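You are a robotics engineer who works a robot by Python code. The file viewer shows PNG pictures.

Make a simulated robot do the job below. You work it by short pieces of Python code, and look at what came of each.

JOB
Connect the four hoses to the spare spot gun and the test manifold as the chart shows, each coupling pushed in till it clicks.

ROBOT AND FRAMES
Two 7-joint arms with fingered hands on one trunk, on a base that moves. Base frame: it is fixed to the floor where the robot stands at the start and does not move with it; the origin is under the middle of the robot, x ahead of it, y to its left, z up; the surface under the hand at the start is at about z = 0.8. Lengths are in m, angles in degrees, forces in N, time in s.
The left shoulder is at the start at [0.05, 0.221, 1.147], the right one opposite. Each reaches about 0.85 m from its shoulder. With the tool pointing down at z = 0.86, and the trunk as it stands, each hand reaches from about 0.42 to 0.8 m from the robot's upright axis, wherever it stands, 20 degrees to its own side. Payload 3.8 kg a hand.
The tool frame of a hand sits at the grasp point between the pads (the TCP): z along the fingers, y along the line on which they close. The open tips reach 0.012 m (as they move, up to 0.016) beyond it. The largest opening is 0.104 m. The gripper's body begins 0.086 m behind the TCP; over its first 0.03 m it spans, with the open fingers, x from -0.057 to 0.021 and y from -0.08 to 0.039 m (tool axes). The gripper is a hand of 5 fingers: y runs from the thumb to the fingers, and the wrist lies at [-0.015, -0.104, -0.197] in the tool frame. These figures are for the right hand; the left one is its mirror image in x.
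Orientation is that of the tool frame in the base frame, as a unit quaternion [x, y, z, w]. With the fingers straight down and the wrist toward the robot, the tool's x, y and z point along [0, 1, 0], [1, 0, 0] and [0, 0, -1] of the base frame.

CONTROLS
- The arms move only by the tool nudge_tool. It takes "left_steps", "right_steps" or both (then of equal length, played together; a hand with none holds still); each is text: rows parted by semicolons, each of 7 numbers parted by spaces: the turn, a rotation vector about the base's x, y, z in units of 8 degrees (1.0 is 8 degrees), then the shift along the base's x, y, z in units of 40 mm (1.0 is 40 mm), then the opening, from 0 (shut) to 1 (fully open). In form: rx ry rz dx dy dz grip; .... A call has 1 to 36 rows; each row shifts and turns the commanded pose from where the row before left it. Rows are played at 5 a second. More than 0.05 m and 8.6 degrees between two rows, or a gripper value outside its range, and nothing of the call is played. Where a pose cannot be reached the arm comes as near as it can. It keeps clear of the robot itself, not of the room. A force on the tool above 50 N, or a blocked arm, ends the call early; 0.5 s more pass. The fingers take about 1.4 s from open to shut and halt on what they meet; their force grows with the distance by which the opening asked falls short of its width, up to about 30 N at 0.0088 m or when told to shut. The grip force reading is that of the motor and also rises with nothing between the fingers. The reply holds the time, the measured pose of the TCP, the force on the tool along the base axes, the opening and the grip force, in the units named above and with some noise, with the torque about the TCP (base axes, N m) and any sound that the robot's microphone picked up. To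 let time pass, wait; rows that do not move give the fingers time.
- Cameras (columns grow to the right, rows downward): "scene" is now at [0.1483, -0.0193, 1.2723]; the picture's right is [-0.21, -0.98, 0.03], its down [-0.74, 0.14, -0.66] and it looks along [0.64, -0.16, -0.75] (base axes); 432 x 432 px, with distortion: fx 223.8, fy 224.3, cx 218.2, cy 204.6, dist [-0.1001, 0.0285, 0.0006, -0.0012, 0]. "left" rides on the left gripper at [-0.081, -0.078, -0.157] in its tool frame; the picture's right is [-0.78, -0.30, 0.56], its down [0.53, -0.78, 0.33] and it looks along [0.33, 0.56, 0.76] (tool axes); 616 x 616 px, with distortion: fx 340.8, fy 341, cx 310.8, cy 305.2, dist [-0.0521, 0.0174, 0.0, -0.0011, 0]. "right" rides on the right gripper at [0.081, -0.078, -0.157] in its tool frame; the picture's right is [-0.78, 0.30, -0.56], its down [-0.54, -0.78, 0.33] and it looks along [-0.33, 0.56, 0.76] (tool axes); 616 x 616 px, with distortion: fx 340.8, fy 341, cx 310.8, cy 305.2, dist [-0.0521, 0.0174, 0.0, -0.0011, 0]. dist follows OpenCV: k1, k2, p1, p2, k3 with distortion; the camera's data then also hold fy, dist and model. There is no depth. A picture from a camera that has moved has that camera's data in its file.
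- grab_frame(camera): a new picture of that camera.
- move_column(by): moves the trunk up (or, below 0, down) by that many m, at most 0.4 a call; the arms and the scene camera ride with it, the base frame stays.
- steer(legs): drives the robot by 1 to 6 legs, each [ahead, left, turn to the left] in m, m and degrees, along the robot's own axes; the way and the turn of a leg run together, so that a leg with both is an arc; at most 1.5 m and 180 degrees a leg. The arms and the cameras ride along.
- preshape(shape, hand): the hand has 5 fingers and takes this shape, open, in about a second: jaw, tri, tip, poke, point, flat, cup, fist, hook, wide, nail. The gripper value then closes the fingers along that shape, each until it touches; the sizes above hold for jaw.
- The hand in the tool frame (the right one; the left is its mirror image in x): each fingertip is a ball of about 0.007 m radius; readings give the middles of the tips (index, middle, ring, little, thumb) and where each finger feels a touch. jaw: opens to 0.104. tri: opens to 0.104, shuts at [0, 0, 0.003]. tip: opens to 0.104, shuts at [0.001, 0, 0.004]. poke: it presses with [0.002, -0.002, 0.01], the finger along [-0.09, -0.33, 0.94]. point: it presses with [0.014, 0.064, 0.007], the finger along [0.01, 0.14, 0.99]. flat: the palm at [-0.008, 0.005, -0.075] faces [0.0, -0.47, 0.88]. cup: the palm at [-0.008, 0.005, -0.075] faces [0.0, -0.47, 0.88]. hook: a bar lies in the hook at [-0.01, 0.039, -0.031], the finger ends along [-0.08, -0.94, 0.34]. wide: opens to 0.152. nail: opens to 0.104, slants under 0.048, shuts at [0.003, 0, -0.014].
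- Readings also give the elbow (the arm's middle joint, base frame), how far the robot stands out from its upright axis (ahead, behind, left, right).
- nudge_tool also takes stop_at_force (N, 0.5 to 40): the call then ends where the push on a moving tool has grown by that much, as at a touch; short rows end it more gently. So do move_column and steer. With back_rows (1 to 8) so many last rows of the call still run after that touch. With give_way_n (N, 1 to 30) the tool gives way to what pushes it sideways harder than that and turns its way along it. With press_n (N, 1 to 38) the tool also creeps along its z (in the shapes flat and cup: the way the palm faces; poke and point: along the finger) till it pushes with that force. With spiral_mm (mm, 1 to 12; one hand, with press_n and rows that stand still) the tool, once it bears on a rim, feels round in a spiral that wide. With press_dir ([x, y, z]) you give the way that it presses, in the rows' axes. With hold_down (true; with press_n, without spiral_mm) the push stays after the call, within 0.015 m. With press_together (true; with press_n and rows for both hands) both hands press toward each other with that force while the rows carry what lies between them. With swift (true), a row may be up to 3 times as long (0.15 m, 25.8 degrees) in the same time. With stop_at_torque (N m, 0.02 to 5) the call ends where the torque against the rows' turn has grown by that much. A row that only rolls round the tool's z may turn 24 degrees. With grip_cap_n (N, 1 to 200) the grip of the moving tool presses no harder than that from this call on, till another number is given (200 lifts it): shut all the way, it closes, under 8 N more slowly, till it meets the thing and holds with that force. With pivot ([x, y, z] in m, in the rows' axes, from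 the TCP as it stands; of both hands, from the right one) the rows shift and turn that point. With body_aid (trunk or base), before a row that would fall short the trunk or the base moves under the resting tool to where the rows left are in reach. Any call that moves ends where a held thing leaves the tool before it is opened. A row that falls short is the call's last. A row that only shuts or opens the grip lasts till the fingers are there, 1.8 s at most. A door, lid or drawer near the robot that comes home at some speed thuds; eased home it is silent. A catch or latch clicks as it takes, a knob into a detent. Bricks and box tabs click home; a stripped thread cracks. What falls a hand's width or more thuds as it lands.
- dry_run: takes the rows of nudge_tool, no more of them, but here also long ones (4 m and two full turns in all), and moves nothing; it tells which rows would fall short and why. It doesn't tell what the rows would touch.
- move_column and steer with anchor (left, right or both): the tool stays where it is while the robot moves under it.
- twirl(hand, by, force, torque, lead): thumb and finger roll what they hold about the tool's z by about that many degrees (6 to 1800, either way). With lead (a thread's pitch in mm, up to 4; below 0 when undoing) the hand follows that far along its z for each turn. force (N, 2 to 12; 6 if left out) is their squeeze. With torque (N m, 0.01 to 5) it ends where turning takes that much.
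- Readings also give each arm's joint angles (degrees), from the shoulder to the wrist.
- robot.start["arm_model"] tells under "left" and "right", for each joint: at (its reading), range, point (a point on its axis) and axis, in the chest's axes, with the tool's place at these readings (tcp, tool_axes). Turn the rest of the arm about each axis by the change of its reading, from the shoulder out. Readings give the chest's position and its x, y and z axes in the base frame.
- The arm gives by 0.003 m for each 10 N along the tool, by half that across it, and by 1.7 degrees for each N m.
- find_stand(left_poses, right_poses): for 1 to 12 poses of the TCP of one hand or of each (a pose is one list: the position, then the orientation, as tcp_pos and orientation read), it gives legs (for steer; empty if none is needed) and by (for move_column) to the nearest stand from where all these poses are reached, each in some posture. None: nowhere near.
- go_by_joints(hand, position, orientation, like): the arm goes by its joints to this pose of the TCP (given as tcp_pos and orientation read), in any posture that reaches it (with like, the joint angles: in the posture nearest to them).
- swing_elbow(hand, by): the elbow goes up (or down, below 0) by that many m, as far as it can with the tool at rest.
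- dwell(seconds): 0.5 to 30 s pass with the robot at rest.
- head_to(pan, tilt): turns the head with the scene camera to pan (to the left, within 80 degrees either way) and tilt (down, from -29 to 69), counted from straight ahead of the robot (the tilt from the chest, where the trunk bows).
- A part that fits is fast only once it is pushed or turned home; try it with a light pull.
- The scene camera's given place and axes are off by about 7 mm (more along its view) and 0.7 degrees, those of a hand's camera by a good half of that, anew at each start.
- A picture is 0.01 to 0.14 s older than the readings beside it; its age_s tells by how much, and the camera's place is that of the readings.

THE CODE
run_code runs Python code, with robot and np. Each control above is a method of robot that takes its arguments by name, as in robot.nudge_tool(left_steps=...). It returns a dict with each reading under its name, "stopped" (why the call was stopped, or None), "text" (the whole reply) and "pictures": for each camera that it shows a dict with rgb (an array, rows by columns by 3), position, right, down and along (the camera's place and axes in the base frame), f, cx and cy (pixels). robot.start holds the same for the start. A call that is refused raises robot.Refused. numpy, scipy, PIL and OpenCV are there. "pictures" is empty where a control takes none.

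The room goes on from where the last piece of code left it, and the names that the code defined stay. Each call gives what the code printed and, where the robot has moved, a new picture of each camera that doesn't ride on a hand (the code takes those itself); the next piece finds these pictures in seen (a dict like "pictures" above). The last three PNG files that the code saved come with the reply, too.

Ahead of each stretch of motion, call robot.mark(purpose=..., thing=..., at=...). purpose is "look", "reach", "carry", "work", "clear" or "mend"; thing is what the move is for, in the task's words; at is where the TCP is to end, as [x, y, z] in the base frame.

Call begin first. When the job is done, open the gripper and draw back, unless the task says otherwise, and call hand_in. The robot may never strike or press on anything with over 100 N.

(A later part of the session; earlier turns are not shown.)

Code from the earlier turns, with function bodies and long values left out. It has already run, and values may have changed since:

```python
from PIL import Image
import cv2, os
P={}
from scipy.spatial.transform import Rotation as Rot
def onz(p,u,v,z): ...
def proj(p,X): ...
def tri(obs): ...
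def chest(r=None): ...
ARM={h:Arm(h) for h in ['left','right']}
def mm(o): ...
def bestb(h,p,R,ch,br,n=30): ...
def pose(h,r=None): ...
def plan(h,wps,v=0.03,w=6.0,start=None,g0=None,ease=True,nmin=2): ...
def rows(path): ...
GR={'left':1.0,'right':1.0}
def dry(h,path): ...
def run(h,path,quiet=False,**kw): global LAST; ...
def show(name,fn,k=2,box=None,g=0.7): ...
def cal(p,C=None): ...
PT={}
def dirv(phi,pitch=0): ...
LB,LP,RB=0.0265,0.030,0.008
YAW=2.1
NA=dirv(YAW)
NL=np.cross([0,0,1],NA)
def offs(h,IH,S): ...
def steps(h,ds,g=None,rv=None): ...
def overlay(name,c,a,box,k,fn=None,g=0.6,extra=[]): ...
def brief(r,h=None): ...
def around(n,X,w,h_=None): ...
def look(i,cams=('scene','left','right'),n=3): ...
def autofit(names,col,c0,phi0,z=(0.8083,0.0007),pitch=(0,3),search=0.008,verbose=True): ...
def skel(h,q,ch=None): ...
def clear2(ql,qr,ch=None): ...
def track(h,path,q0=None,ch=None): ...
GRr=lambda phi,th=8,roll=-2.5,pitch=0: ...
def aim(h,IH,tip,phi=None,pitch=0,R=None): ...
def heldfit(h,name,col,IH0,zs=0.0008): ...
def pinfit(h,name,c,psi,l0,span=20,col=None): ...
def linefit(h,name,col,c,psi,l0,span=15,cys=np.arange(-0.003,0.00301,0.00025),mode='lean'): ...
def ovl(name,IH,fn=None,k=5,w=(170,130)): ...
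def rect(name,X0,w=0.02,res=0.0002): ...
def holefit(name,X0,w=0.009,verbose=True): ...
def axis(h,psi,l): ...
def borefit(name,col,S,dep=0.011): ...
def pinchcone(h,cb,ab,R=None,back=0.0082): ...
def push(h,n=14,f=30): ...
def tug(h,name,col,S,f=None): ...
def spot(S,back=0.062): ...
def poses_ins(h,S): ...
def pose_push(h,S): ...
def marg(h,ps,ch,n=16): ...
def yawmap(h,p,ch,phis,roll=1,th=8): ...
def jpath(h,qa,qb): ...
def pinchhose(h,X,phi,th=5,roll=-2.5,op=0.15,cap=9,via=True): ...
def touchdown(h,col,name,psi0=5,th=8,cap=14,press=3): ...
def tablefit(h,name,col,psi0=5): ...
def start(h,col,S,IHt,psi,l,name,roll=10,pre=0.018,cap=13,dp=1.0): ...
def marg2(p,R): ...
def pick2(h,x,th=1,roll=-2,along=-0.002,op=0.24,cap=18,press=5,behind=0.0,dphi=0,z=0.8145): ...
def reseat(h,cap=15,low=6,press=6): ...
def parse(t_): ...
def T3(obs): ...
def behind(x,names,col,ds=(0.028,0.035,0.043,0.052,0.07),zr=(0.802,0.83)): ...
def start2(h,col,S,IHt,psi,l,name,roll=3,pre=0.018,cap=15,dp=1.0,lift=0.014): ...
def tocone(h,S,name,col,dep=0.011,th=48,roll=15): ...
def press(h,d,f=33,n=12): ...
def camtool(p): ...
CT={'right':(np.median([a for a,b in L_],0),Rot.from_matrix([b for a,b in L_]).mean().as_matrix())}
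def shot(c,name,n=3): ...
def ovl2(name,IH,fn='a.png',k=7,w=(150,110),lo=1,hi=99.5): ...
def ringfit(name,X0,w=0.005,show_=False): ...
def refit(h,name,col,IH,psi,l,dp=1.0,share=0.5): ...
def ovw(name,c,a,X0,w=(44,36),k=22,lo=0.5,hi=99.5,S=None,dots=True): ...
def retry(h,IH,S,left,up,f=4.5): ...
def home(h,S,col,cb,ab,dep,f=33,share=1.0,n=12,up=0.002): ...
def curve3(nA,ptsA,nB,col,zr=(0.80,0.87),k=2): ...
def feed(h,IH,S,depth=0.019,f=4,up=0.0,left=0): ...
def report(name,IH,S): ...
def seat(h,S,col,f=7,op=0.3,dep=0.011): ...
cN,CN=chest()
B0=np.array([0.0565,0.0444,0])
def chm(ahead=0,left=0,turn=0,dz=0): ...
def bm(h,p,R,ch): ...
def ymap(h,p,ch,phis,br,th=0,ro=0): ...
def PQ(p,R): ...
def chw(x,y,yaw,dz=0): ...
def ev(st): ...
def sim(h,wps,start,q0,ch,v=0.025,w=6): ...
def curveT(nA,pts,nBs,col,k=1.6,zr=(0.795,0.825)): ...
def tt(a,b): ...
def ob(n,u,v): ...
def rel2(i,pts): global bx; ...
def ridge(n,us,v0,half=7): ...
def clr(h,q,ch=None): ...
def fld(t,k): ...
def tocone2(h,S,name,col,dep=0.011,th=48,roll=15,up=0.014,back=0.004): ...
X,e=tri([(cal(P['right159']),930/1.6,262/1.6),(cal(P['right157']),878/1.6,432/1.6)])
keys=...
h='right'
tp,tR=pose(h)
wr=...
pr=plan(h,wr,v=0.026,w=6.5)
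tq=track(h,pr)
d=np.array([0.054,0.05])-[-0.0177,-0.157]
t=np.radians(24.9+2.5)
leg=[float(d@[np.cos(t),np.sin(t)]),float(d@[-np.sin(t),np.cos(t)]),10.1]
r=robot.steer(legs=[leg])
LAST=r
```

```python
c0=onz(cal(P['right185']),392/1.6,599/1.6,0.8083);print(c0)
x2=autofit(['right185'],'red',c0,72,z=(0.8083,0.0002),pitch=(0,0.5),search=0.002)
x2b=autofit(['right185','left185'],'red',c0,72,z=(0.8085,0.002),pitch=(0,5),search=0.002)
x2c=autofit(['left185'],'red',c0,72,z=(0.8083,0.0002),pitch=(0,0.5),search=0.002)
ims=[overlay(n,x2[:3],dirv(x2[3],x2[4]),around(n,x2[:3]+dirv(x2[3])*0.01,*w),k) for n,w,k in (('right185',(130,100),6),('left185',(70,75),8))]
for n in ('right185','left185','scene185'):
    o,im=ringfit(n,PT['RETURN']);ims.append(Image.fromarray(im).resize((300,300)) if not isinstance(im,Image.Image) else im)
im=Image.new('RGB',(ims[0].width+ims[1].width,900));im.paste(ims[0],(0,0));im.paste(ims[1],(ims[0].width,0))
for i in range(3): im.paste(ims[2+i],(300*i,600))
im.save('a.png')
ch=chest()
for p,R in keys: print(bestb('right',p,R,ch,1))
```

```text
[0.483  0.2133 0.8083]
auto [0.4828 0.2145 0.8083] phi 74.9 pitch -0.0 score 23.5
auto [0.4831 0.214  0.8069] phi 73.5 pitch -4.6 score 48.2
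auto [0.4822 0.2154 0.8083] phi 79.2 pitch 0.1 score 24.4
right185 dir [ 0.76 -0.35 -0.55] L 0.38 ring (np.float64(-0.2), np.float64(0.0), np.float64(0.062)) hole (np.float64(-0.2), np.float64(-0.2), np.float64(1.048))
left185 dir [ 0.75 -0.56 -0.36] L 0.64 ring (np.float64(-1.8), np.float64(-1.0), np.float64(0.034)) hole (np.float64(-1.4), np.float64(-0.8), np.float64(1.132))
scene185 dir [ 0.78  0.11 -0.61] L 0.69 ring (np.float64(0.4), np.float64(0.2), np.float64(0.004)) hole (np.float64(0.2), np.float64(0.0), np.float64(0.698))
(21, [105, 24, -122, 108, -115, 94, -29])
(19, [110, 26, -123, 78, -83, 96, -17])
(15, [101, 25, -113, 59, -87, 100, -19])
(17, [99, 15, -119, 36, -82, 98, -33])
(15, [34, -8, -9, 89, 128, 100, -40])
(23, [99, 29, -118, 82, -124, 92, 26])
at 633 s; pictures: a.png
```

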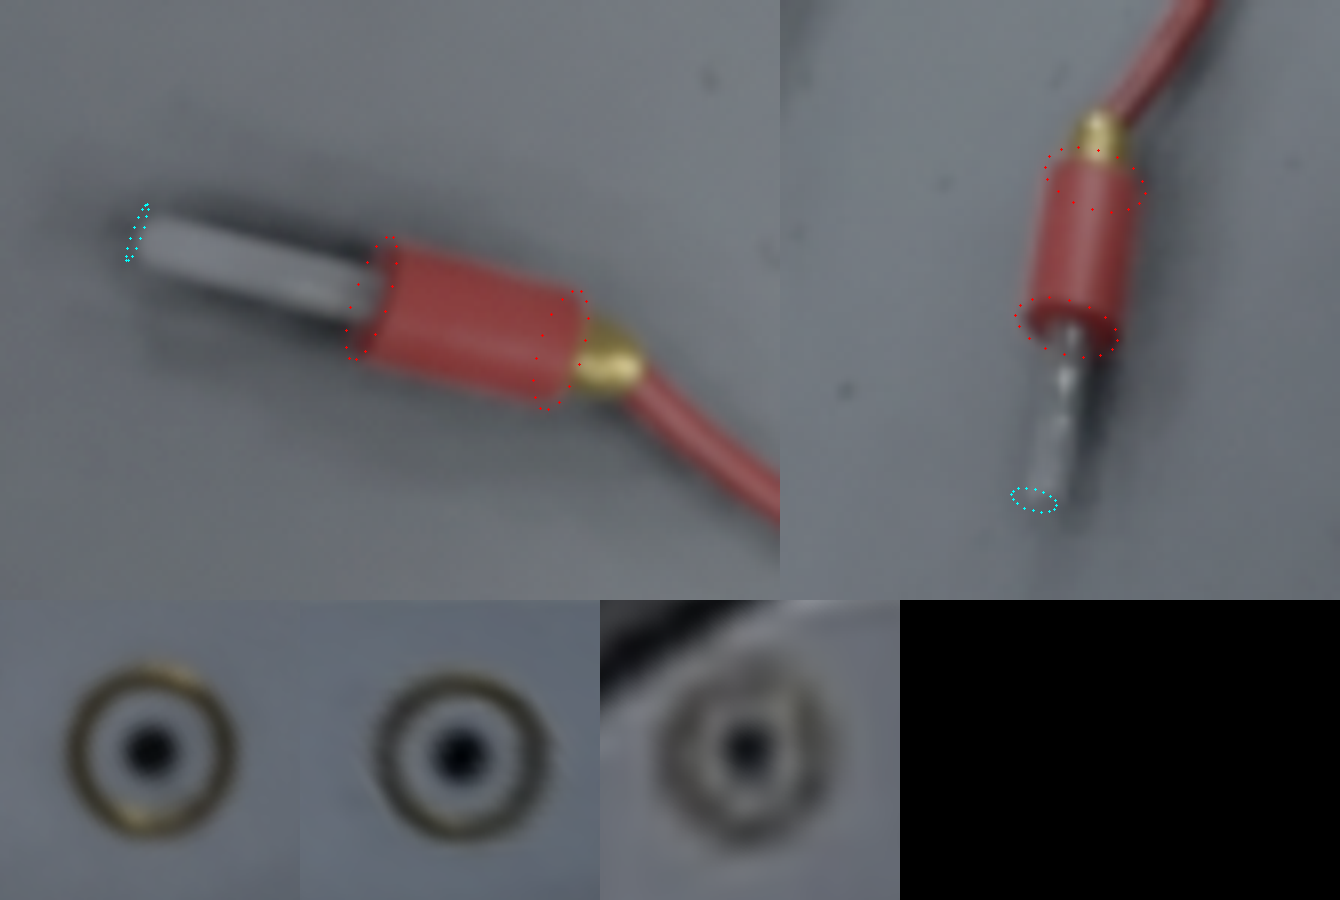

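```python
h='right';R=GRr(79,1,-2);p=np.r_[x2[:2]-dirv(75)[:2]*0.002,0.836]
pr=plan(h,[(p,R,0.24)],v=0.012,w=4.5,nmin=7);print([int(ARM[h].margin(q[None])[0]) for q,e in track(h,pr)])
r=run(h,pr)
shot('right','right186',4);shot('left','left186',6)
x2=autofit(['right186'],'red',x2[:3],75,z=(0.8083,0.0002),pitch=(0,0.5),search=0.002)
xs=autofit(['right186','right185'],'red',x2[:3],75,z=(0.8085,0.002),pitch=(0,5),search=0.002)
xs=autofit(['right186','right185','left185','left186'],'red',x2[:3],75,z=(0.8085,0.002),pitch=(0,5),search=0.002)
ims=[overlay(n,x2[:3],dirv(x2[3],x2[4]),around(n,x2[:3]+dirv(x2[3])*0.01,*w),k) for n,w,k in (('right186',(160,120),5),('left186',(70,75),8))]
im=Image.new('RGB',(ims[0].width+ims[1].width,600));im.paste(ims[0],(0,0));im.paste(ims[1],(ims[0].width,0));im.save('a.png')
```

```text
[13, 14, 15, 16, 18, 20, 21, 22]
t 635.3 stopped: None base [0.0438, 0.049, 34.8]
right [0.4824, 0.2135, 0.838] [0.771, 0.636, 0.017, 0.009] F [0.5, -0.4, 0.8] M [-0.02, 0.01, -0.04] open 0.0239 gf 0.1 q [105.0, 30.5, -118.0, 117.0, -124.3, 93.2, -42.1]
  > right joints allow a turn about the tool's z of: [250.0, -90.0]
  err mm [0.1 0.9 2. ] deg [-0.2 -0.   0. ]
auto [0.4841 0.2145 0.8083] phi 75.3 pitch 0.0 score 19.6
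auto [0.4827 0.2156 0.811 ] phi 72.2 pitch -8.8 score 40.3
auto [0.4837 0.2144 0.8075] phi 74.0 pitch -4.2 score 83.5
at 635 s; pictures: scene, a.png
```

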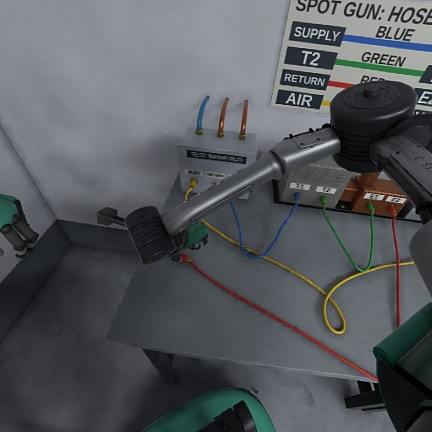

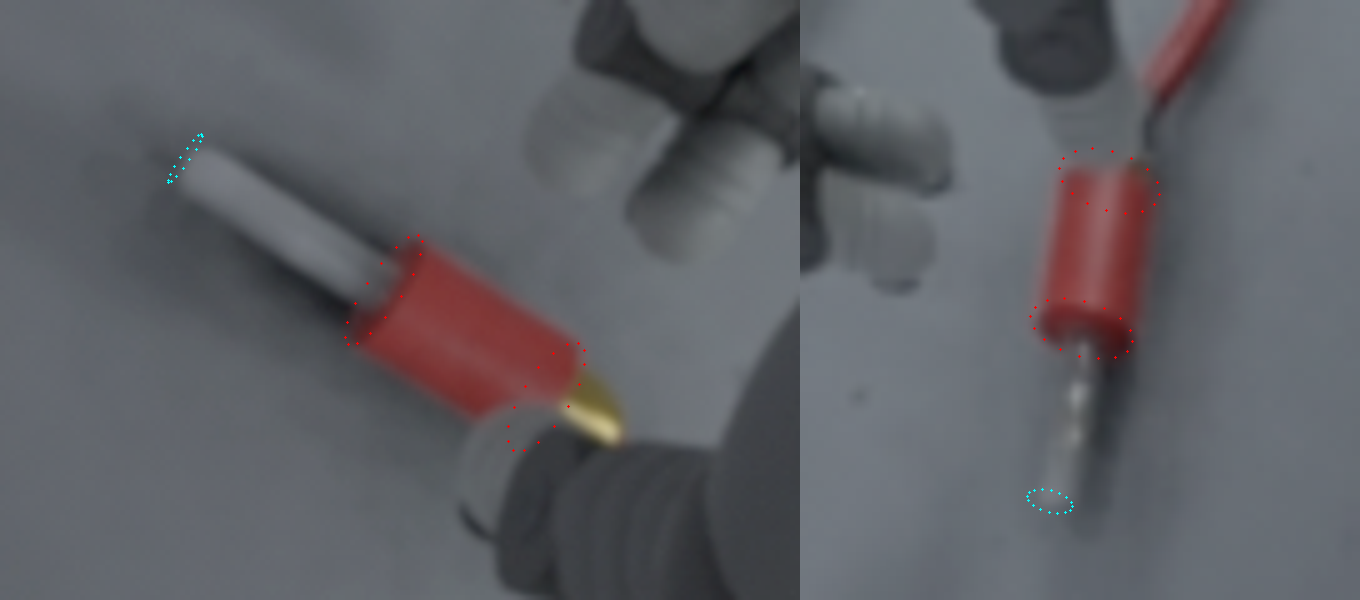

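```python
x2=np.array([0.4838,0.2145,0.8083,74.5,0])
r=pick2(h,x2,th=0.5,roll=-2,along=-0.0015,op=0.23,cap=17,press=5,dphi=4,z=0.8135);print(r['right_fingertips'])
shot('right','right187',4);shot('left','left187',6)
IHt,psi,l=tablefit(h,'right187','red',3)
im1=ovl2('right187',IHt,None,6,(150,110));tp,tR=P['right187']['tool'];c=tp+tR@IHt[0];a=tR@IHt[1]
im2=overlay('left187',c,a,around('left187',c+a*0.015,70,82),8)
im=Image.new('RGB',(im1.width+im2.width,660));im.paste(im1,(0,0));im.paste(im2,(im1.width,0));im.save('a.png')
```

```text
stop None err [-0.3  0.8  0.2] F [-0.4, -0.5, 2.3]
t 638.2 stopped: None base [0.0438, 0.049, 34.8]
right [0.4845, 0.2133, 0.8108] [0.775, 0.632, 0.017, 0.009] F [-0.8, -0.5, 5.0] M [0.03, 0.05, 0.02] open 0.0175 gf 17.4 q [102.1, 29.1, -119.6, 114.2, -126.7, 91.5, -40.7]
  > left_mean force: [0.24, -0.11, -0.19]
  > right_mean force: [-0.53, -0.41, 4.5]
  > right_touch: [[0.0075, 0.0103, 0.0029], [-0.0078, 0.0091, 0.0032], -, -, [0.0011, -0.0082, 0.0041]]
  > right joints allow a turn about the tool's z of: [250.0, -90.0]
tips along/across/up [[8.0, -14.3, 0.5], [-9.5, -14.8, -0.3], [-2.0, 9.8, 1.0]]
[[0.008, 0.0138, 0.0026], [-0.0095, 0.0131, 0.0031], [-0.0251, -0.0076, -0.0623], [-0.0352, -0.0083, -0.0677], [-0.0003, -0.0109, 0.0011]]
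auto [0.4857 0.2157 0.8084] phi 76.7 pitch 0.0 score 16.7
  line right187: centre y 1.3 yaw 1.8 lean 1.0 score 1.74
  centre [1.5 1.3 2.6]
at 638 s; pictures: scene, a.png
```

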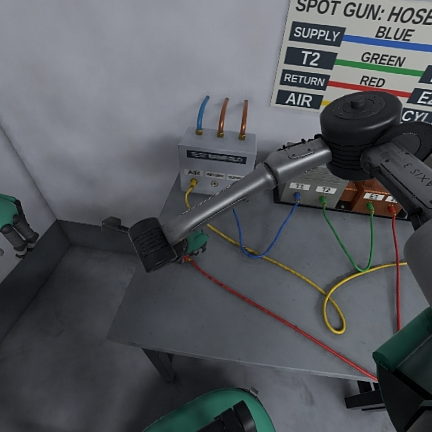

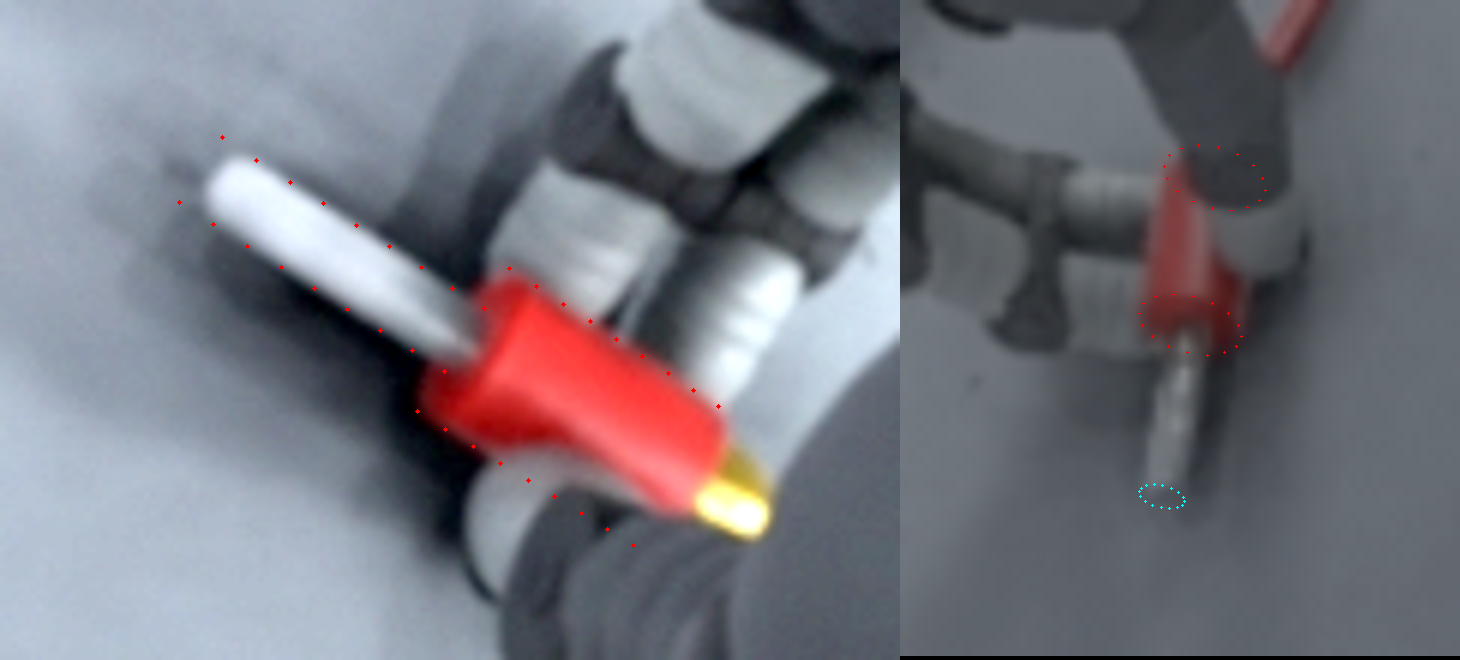

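```python
IHt=(IHt[0]-IHt[1]*0.002,axis(h,psi,l));S='RETURN';PT[S]=np.array([0.7350,0.1815,0.8490])
for n in P:
    if P[n].get('cam')=='right' and P[n]['position'][0]>0.76 and P[n]['position'][1]>0.1: print(n,P[n]['position'].round(3),P[n]['tool'][0].round(3) if 'tool' in P[n] else '')
pp=[tri([(cal(P['scene185']),u/2.3,v/2.3),(cal(P['scene170']),u2/2.3,v2/2.3)]) for (u,v),(u2,v2) in (((458,303),(207,281)),((508,310),(253,280)),((476,222),(233,204)))]
print([(X.round(3),e.round(4)) for X,e in pp])
tp,tR=pose(h);IHp=(IHt[0],axis(h,psi,l-1))
for roll in (9,12):
    p,R=aim(h,IHp,PT[S]-NA*0.035,R=Rot.from_rotvec(NA*np.radians(roll)).as_matrix()@GRr(4,0.5,-2))
    wr=[(tp+[0.002,-0.001,0.018],tR,0),((0.525,0.198,0.853),GRr(48,0.5,2),0),((0.595,0.183,0.860),GRr(16,0.5,roll-4),0),(p,R,0)]
    pr=plan(h,wr,v=0.011,w=4.2);ext=pr+[(p+NA*s_,R,0) for s_ in (0.015,0.03,0.04,0.05)]
    tq=track(h,ext);print(roll,len(pr),p.round(4),[int(ARM[h].margin(q[None])[0]) for q,e in tq],max(e for q,e in tq),[clr(h,q) for q,e in tq[-9:]],'cam',(ext[-1][0]+R@CT['right'][0]).round(3))
    print(robot.dry_run(right_steps=rows(ext))['text'][:80])
```

```text
right148b [0.788 0.162 1.015] [0.702 0.115 0.85 ]
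right150 [0.793 0.163 1.021] [0.705 0.116 0.856]
[(array([0.814, 0.249, 0.972]), array([0.0004, 0.0004])), (array([0.807, 0.182, 0.977]), array([0.0012, 0.0012])), (array([0.97 , 0.259, 1.029]), array([0.0008, 0.0008]))]
9 28 [0.6572 0.1796 0.8517] [23, 23, 22, 22, 21, 20, 19, 18, 17, 16, 15, 14, 13, 12, 12, 11, 11, 10, 10, 10, 10, 10, 10, 11, 11, 11, 11, 11, 12, 13, 13, 14] 1.633284775248503e-06 [(0.041, 5, 'manifold'), (0.037, 5, 'manifold'), (0.034, 5, 'manifold'), (0.032, 5, 'manifold'), (0.031, 5, 'manifold'), (0.02, 5, 'pipes'), (0.005, 5, 'pipes'), (-0.005, 5, 'pipes'), (-0.015, 5, 'pipes')] cam [0.783 0.245 1.017]
every row is in reach
right fingertips at the last pose, as now bent (base frame
12 28 [0.6572 0.1794 0.8517] [23, 23, 22, 22, 21, 20, 19, 18, 17, 16, 15, 14, 13, 13, 12, 12, 12, 12, 12, 12, 12, 12, 13, 13, 13, 13, 13, 14, 14, 15, 15, 15] 4.404248390296768e-07 [(0.043, 5, 'manifold'), (0.04, 5, 'manifold'), (0.037, 5, 'manifold'), (0.036, 5, 'manifold'), (0.034, 5, 'manifold'), (0.02, 5, 'pipes'), (0.005, 5, 'pipes'), (-0.005, 5, 'pipes'), (-0.015, 5, 'pipes')] cam [0.784 0.236 1.02 ]
every row is in reach
right fingertips at the last pose, as now bent (base frame
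at 638 s; pictures: scene
```

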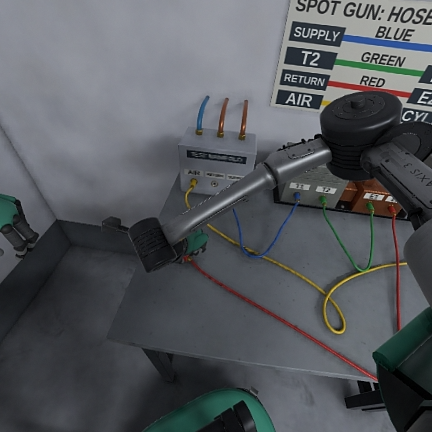

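```python
roll=14
p,R=aim(h,IHp,PT[S]-NA*0.033,R=Rot.from_rotvec(NA*np.radians(roll)).as_matrix()@GRr(4,0.5,-2));p=p+[0,0,0.002]
wr=[(tp+[0.002,-0.001,0.018],tR,0),((0.525,0.198,0.853),GRr(48,0.5,3),0),((0.595,0.183,0.861),GRr(16,0.5,9),0),(p,R,0)]
pr=plan(h,wr,v=0.012,w=4.6)
robot.mark(purpose='carry',thing='red hose coupling to RETURN',at=(p+NA*0.043).tolist())
r=run(h,pr,grip_cap_n=18);print(r['right_fingertips'])
shot('right','right188',4);shot('left','left188',8);shot('scene','scene188',3)
IH,psi2,l2=refit(h,'right188','red',IHt,psi,l,dp=1.0);offs(h,IH,S)
im1=ovl2('right188',IH,None,6,(150,110));tp,tR=P['right188']['tool'];c=tp+tR@IH[0];a=tR@IH[1]
im2=overlay('left188',c,a,around('left188',c+a*0.03,70,55),12)
im=Image.new('RGB',(im1.width+im2.width,660));im.paste(im1,(0,0));im.paste(im2,(im1.width,0));im.save('a.png');show('scene188','b.png',2.3)
```

```text
t 643.7 stopped: None base [0.0438, 0.049, 34.8]
right [0.6616, 0.179, 0.8508] [0.994, 0.035, -0.003, -0.105] F [0.3, 0.6, 0.3] M [-0.02, -0.01, 0.03] open 0.0155 gf 18.0 q [96.5, 30.2, -102.9, 64.6, -95.9, 99.8, -24.9]
  > right_touch: [[0.008, 0.0084, 0.0035], [-0.0071, 0.0099, 0.0028], -, -, [-0.0007, -0.0055, 0.0024]]
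  > right joints allow a turn about the tool's z of: [60.0, -130.0]
  err mm [ 2.4 -0.4 -2.9] deg [0.  0.3 0.1]
[[0.0096, 0.014, 0.0029], [-0.0081, 0.0136, 0.0036], [-0.0255, -0.0039, -0.065], [-0.0366, -0.0051, -0.0695], [-0.0002, -0.0113, 0.0021]]
  line right188: centre y 2.0 yaw 1.8 lean 13.5 score 0.83
  -> lean 7.0 yaw -1.7
tip vs socket: along -32.4 left 1.2 up -6.0  yaw 5.0 pitch -6.4
at 649 s; pictures: scene, a.png, b.png
```

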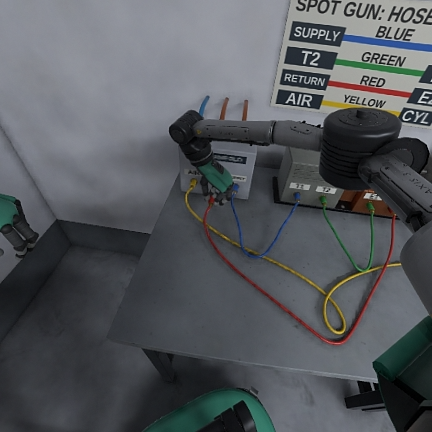

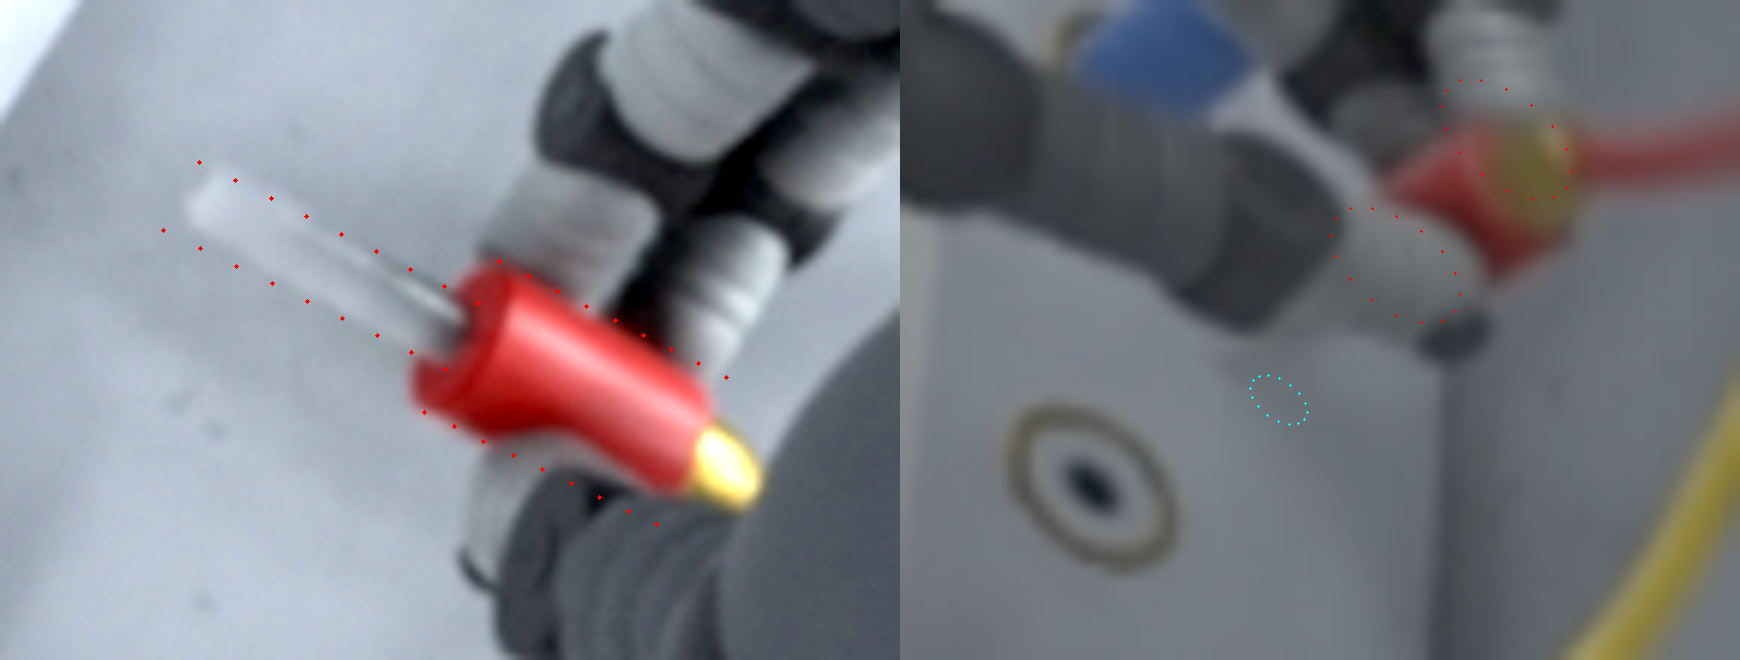

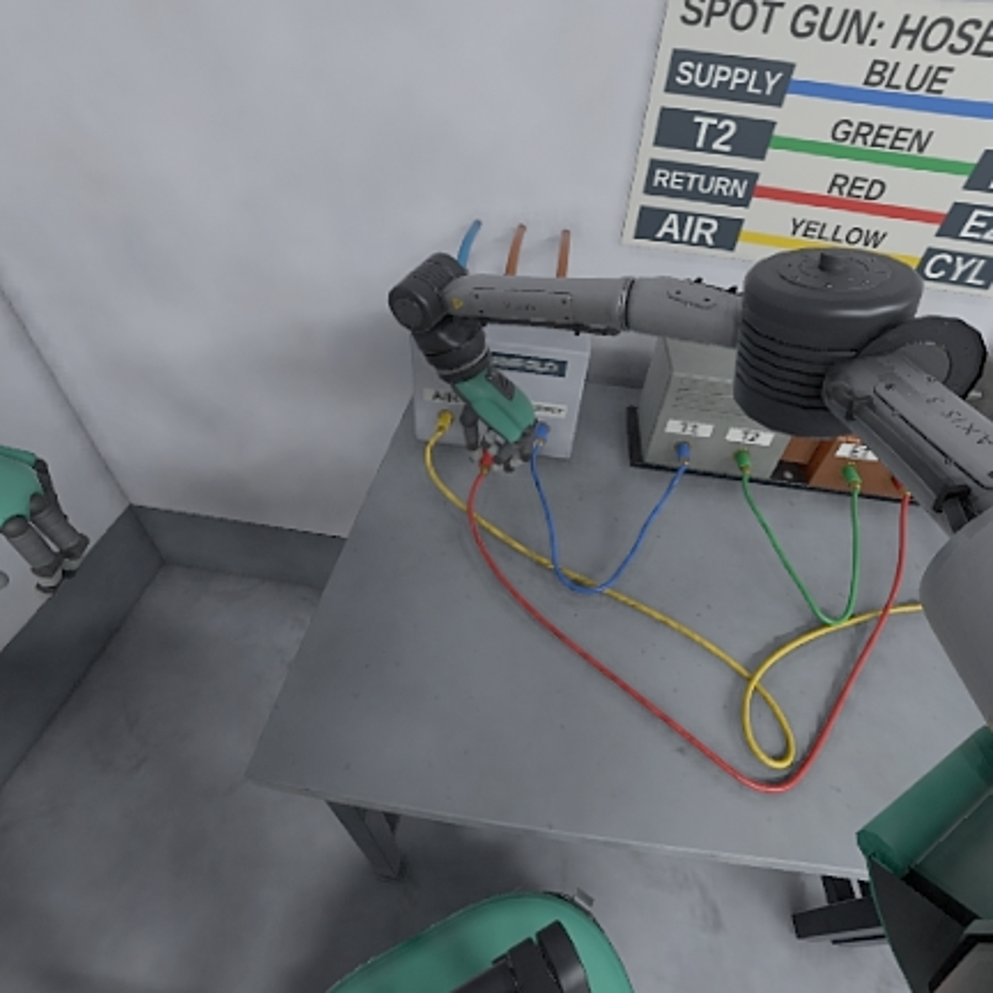

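```python
shot('left','left189',16);shot('right','right189',6);shot('scene','scene189',12)
def crop(n,b,k,lo=2,hi=98):
    I=P[n]['rgb'][b[1]:b[3],b[0]:b[2]].astype(float);g=I.mean(-1);a0,a1=np.percentile(g,[lo,hi]);I=np.clip((I-a0*0.9)/(a1*1.05-a0*0.9),0,1)**1.1*255
    return Image.fromarray(I.astype(np.uint8)).resize((I.shape[1]*k,I.shape[0]*k),Image.BICUBIC)
bx={'right189':(around('right189',c+a*0.010,130,100),7),'left189':(around('left189',c+a*0.025,60,46),15),'scene189':(around('scene189',c+a*0.01,30,35),20)}
ims=[crop(n,b,k) for n,(b,k) in bx.items()]
im=Image.new('RGB',(ims[0].width+ims[1].width,700));im.paste(ims[0],(0,0));im.paste(ims[1],(ims[0].width,0));im.save('a.png');ims[2].save('b.png');print([i.size for i in ims],bx)
print([((proj(cal(P[n]),PT[S])[0]-b[:2]+.5)*k).round() for n,(b,k) in bx.items()])
```

```text
[(910, 700), (900, 690), (600, 700)] {'right189': ((223, 310, 353, 410), 7), 'left189': ((94, 156, 154, 202), 15), 'scene189': ((196, 179, 226, 214), 20)}
[array([-232.,  -86.]), array([147., 554.]), array([375.,  91.])]
at 649 s; pictures: a.png, b.png
```

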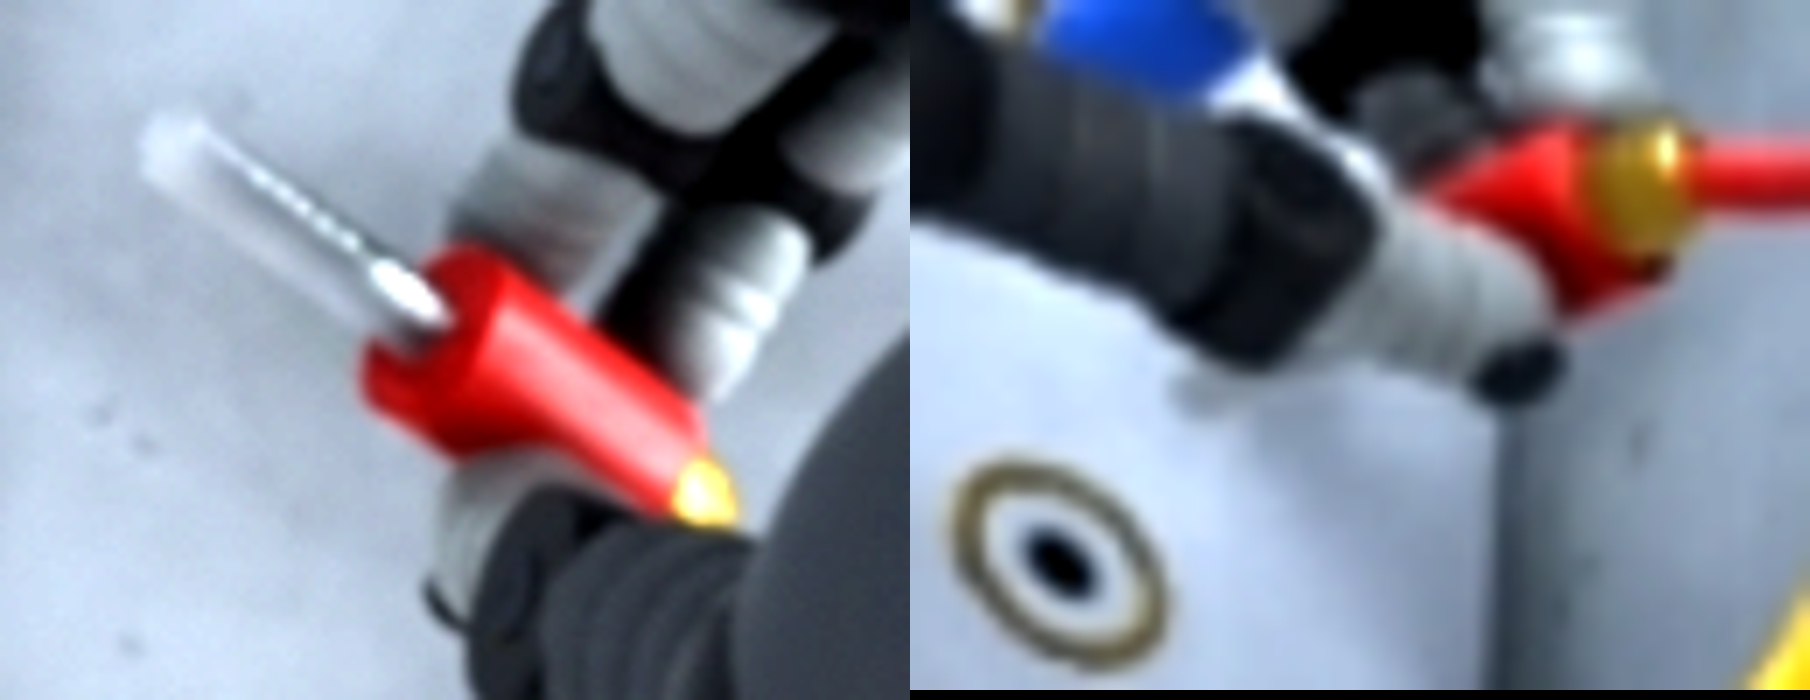

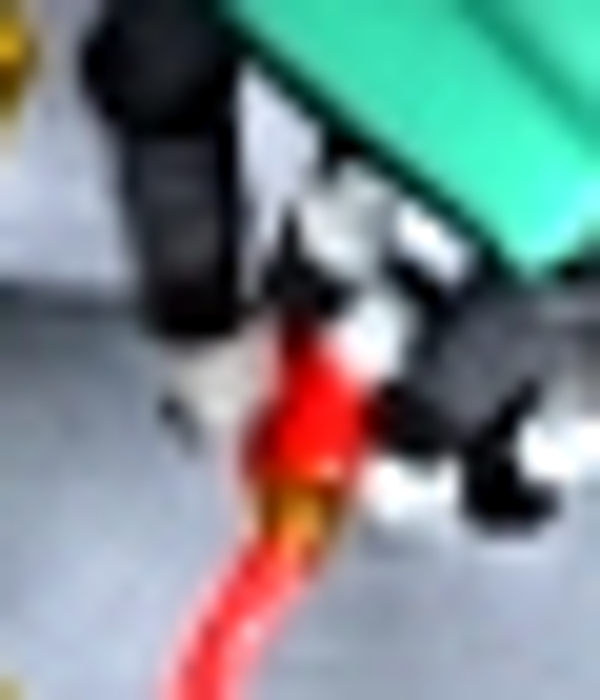

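```python
off=np.array([3,8])
obl=lambda u,v:ob('left189',u-off[0],v-off[1])
Xt,e1=tri([ob('right189',178,152),obl(298,390)])
Xr,e2=tri([ob('right189',655,472),obl(702,208)])
print(Xt.round(4),e1.round(4),Xr.round(4),e2.round(4));d=Xt-Xr
print('len %.1f yaw %.1f pitch %.1f'%(np.linalg.norm(d)*1e3,np.degrees(np.arctan2(d[1],d[0]))-YAW,np.degrees(np.arcsin(d[2]/np.linalg.norm(d)))))
tp,tR=P['right189']['tool'];a=d/np.linalg.norm(d);c=Xr+a*LB/2
at=tR.T@a;print('in hand',(tR.T@(c-tp)*1e3).round(1),'psi %.1f l %.1f'%(np.degrees(np.arcsin(at[1])),np.degrees(np.arctan2(at[2],at[0]))))
print(LAST['right_fingertips'])
def ovc(n,c,a):
    b,k=bx[n];im=np.array(crop(n,b,k));p=cal(P[n]);u=np.cross(a,[0,0,1]);u/=np.linalg.norm(u);v=np.cross(a,u);t=np.linspace(0,2*np.pi,20,endpoint=False)
    ring=lambda c,r:c+r*(np.outer(np.cos(t),u)+np.outer(np.sin(t),v));o=off if n.startswith('left') else 0
    for X,col in ((ring(c+a*LB/2,0.0074),(0,255,0)),(ring(c-a*LB/2,0.0074),(0,255,0)),(ring(c+a*(LB/2+0.0255),0.003),(255,0,255)),(ring(c+a*LB/2,0.003),(255,0,255)),(ring(c-a*(LB/2+0.0095),0.0035),(0,0,255))):
        for q in (proj(p,X)-b[:2]+.5)*k+o: cv2.circle(im,(int(q[0]),int(q[1])),2,col,-1)
    return Image.fromarray(im)
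def both(c,a,ns=('right189','left189')):
    ims=[ovc(n,c,a) for n in ns];im=Image.new('RGB',(sum(i.width for i in ims),700));x_=0
    for i in ims: im.paste(i,(x_,0));x_+=i.width
    im.save('a.png')
both(c,a);ovc('scene189',c,a).save('b.png')
```

```text
[0.7009 0.1795 0.8535] [0.0001 0.0001] [0.6491 0.1767 0.8445] [0.0014 0.0014]
len 52.7 yaw 1.0 pitch 9.8
in hand [2.  0.8 3.8] psi -1.1 l -9.6
[[0.0096, 0.014, 0.0029], [-0.0081, 0.0136, 0.0036], [-0.0255, -0.0039, -0.065], [-0.0366, -0.0051, -0.0695], [-0.0002, -0.0113, 0.0021]]
at 649 s; pictures: a.png, b.png
```

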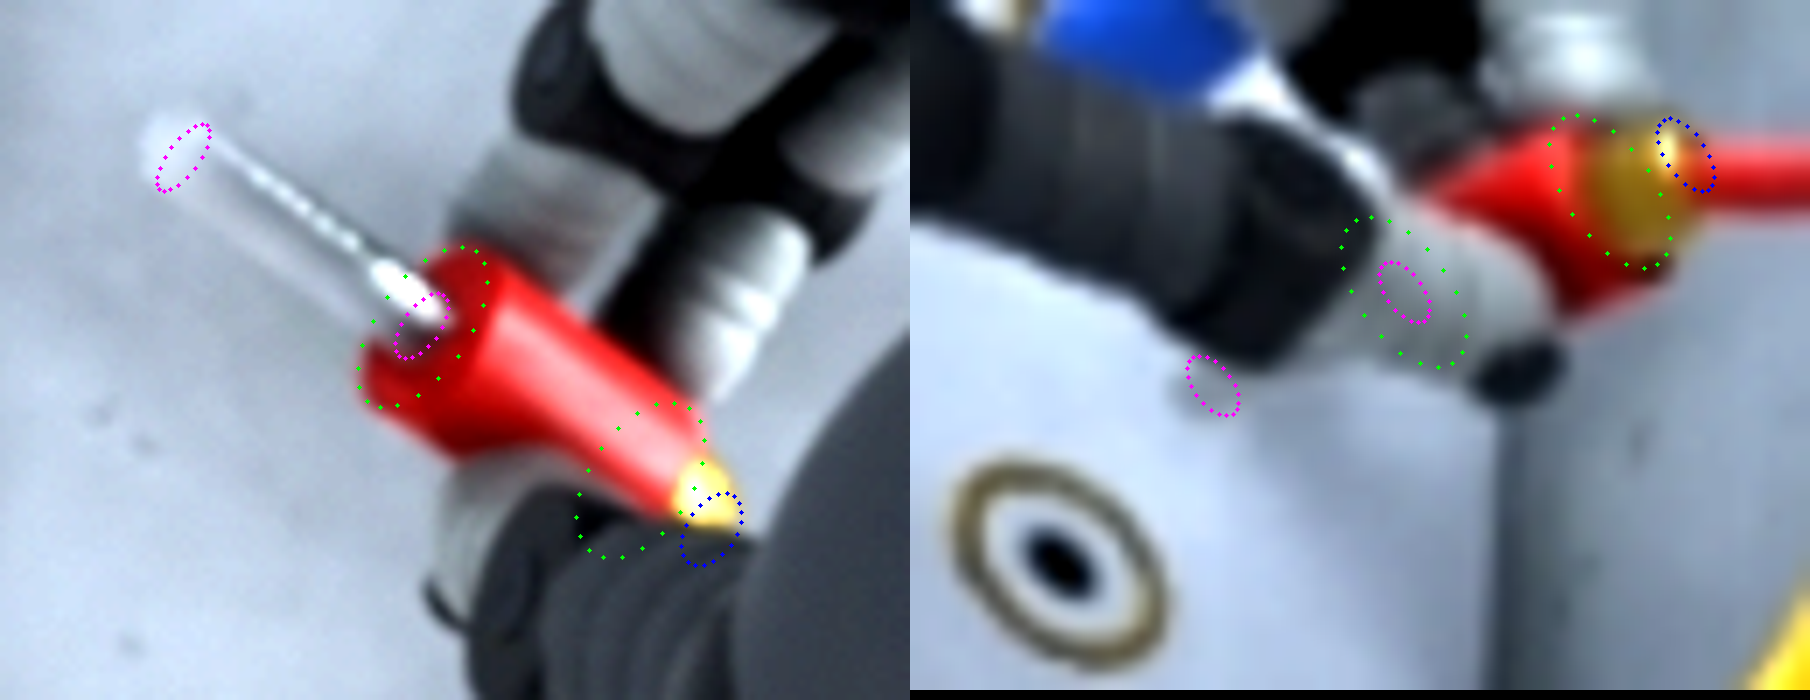

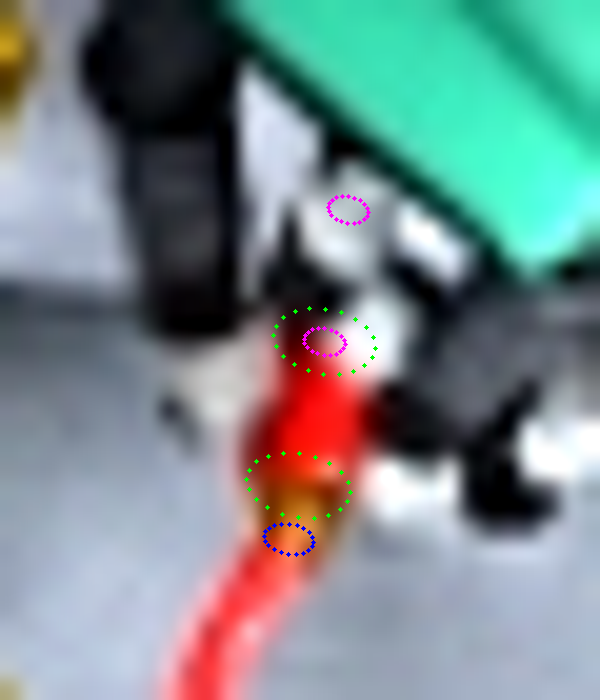

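```python
a=dirv(YAW+0.5,11);c=Xt-a*(LB/2+0.0255)
tipH=tR.T@(Xt-tp);IH=(tR.T@(c-tp),tR.T@a)
d=PT[S]-NA*0.0085-Xt+[0,0,-0.0004]
r=robot.nudge_tool(right_steps=steps(h,[d*s_ for s_ in (0.15,0.25,0.28,0.2,0.12)],0));brief(r,h);print(r['right_fingertips'])
shot('left','left190',6);shot('right','right190',2)
tp,tR=P['right190']['tool'];X=tp+tR@tipH;e=X-PT[S];print('tip centre along %.1f left %.1f up %.1f'%(e@NA*1e3,e@NL*1e3,e[2]*1e3))
bx['right190']=bx['right189'];bx['left190']=((88,166,148,212),15)
both(tp+tR@IH[0],tR@IH[1],('right190','left190'))
```

```text
t 650.7 stopped: None base [0.0438, 0.049, 34.8]
right [0.6856, 0.1804, 0.8467] [0.994, 0.036, -0.004, -0.105] F [-0.1, 0.0, -0.4] M [-0.03, 0.0, 0.07] open 0.014 gf 18.2 q [95.5, 26.3, -103.0, 54.9, -96.5, 98.6, -30.7]
  > right_touch: [[0.0086, 0.0096, 0.0039], [-0.0075, 0.0095, 0.0051], -, -, [0.0006, -0.0056, 0.0029]]
  > right joints allow a turn about the tool's z of: [30.0, -130.0]
[[0.0095, 0.0151, 0.004], [-0.008, 0.0131, 0.0026], [-0.0255, -0.0039, -0.065], [-0.0366, -0.0051, -0.0695], [-0.0002, -0.0113, 0.0021]]
tip centre along -8.3 left 2.1 up 0.8
at 654 s; pictures: scene, a.png
```

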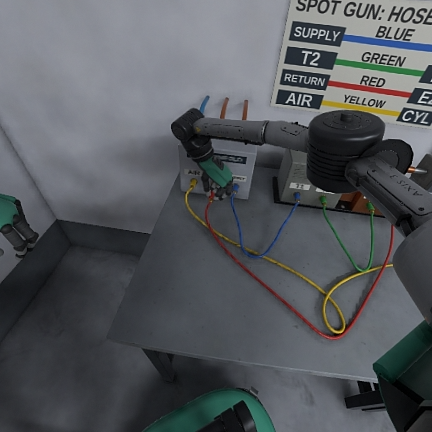

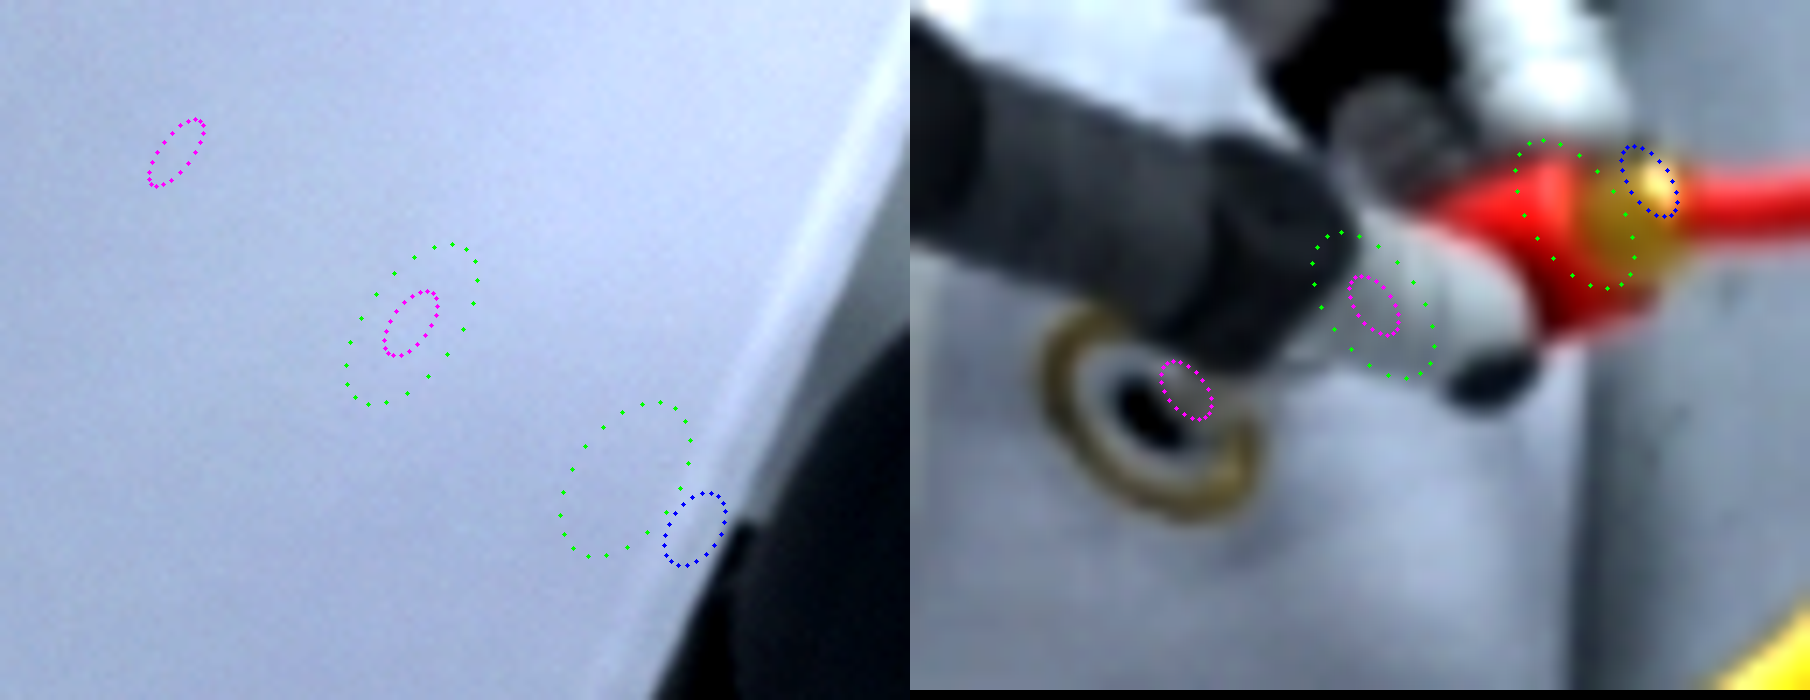

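```python
shot('left','left191',24);shot('scene','scene191',16)
b,k=bx['left190'];bx['left191']=(b,k)
I1=P['left191']['rgb'].astype(float);I0=P['left189']['rgb'].astype(float)
ref=(slice(200,212),slice(90,104));g=I1[ref].mean()/I0[ref].mean()
D=(I1-g*I0)[b[1]:b[3],b[0]:b[2]];Di=Image.fromarray(np.clip(128+D*3,0,255).astype(np.uint8)).resize((900,690),Image.BICUBIC)
im=Image.new('RGB',(1800,690));im.paste(crop('left191',b,k),(0,0));im.paste(Di,(900,0));im.save('a.png')
bx['scene191']=bx['scene189'];ovc('scene191',tp+tR@IH[0],tR@IH[1]).save('b.png')
r=robot.grab_frame(camera='left');print(r['time_s'],r['right_fingertips'],r['right_tcp_pos'],r['right_opening'])
print([((proj(cal(P['left191']),X)[0]-b[:2]+.5)*k+off).round() for X in (PT[S],PT[S]-NA*0.0083,PT[S]-NA*0.0083+NL*0.002,PT[S]-NA*0.0083+[0,0,0.002])])
```

```text
Traceback (most recent call last):
  File "code307", line 8, in <module>
    r=robot.grab_frame(camera='left');print(r['time_s'],r['right_fingertips'],r['right_tcp_pos'],r['right_opening'])
                                            ~^^^^^^^^^^
KeyError: 'time_s'
at 656 s; pictures: a.png, b.png
```

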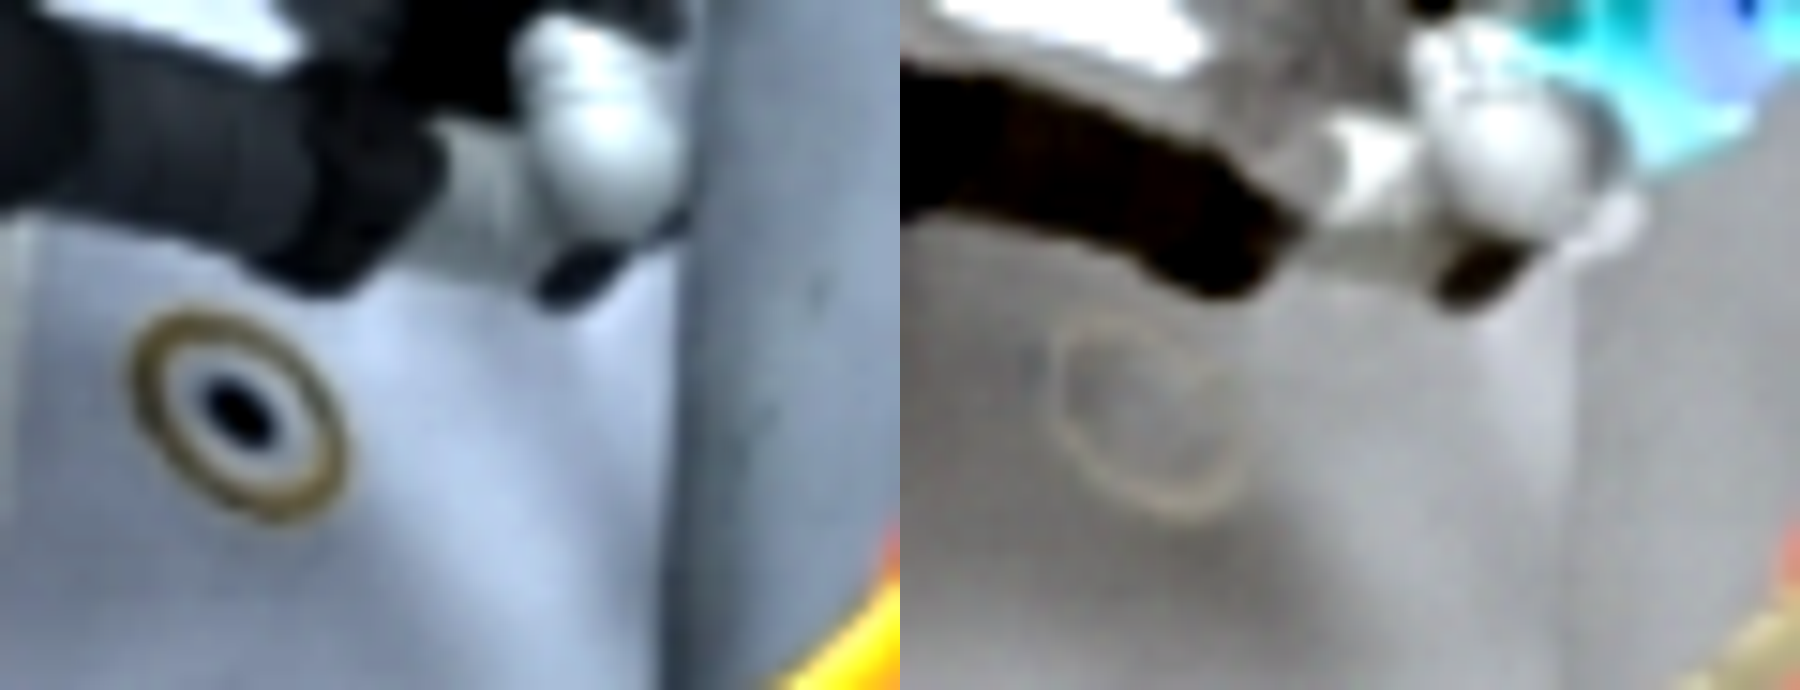

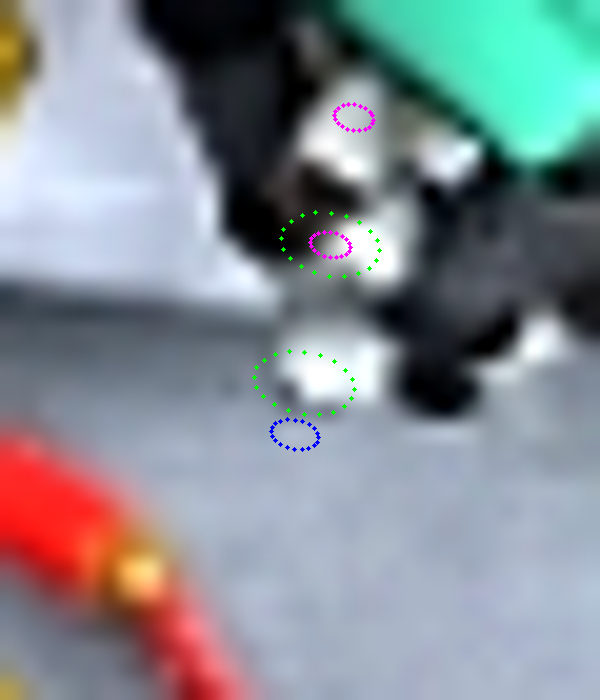

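```python
look(192,n=6)
show('scene192','a.png',4.5,box=(150,130,370,350));show('left192','b.png',4,box=(40,80,290,330));show('right192','c.png',1.6)
print(robot.grab_frame(camera='left').keys())
```

```text
dict_keys(['stopped', 'text', 'taken', 'pictures'])
at 656 s; pictures: a.png, b.png, c.png
```

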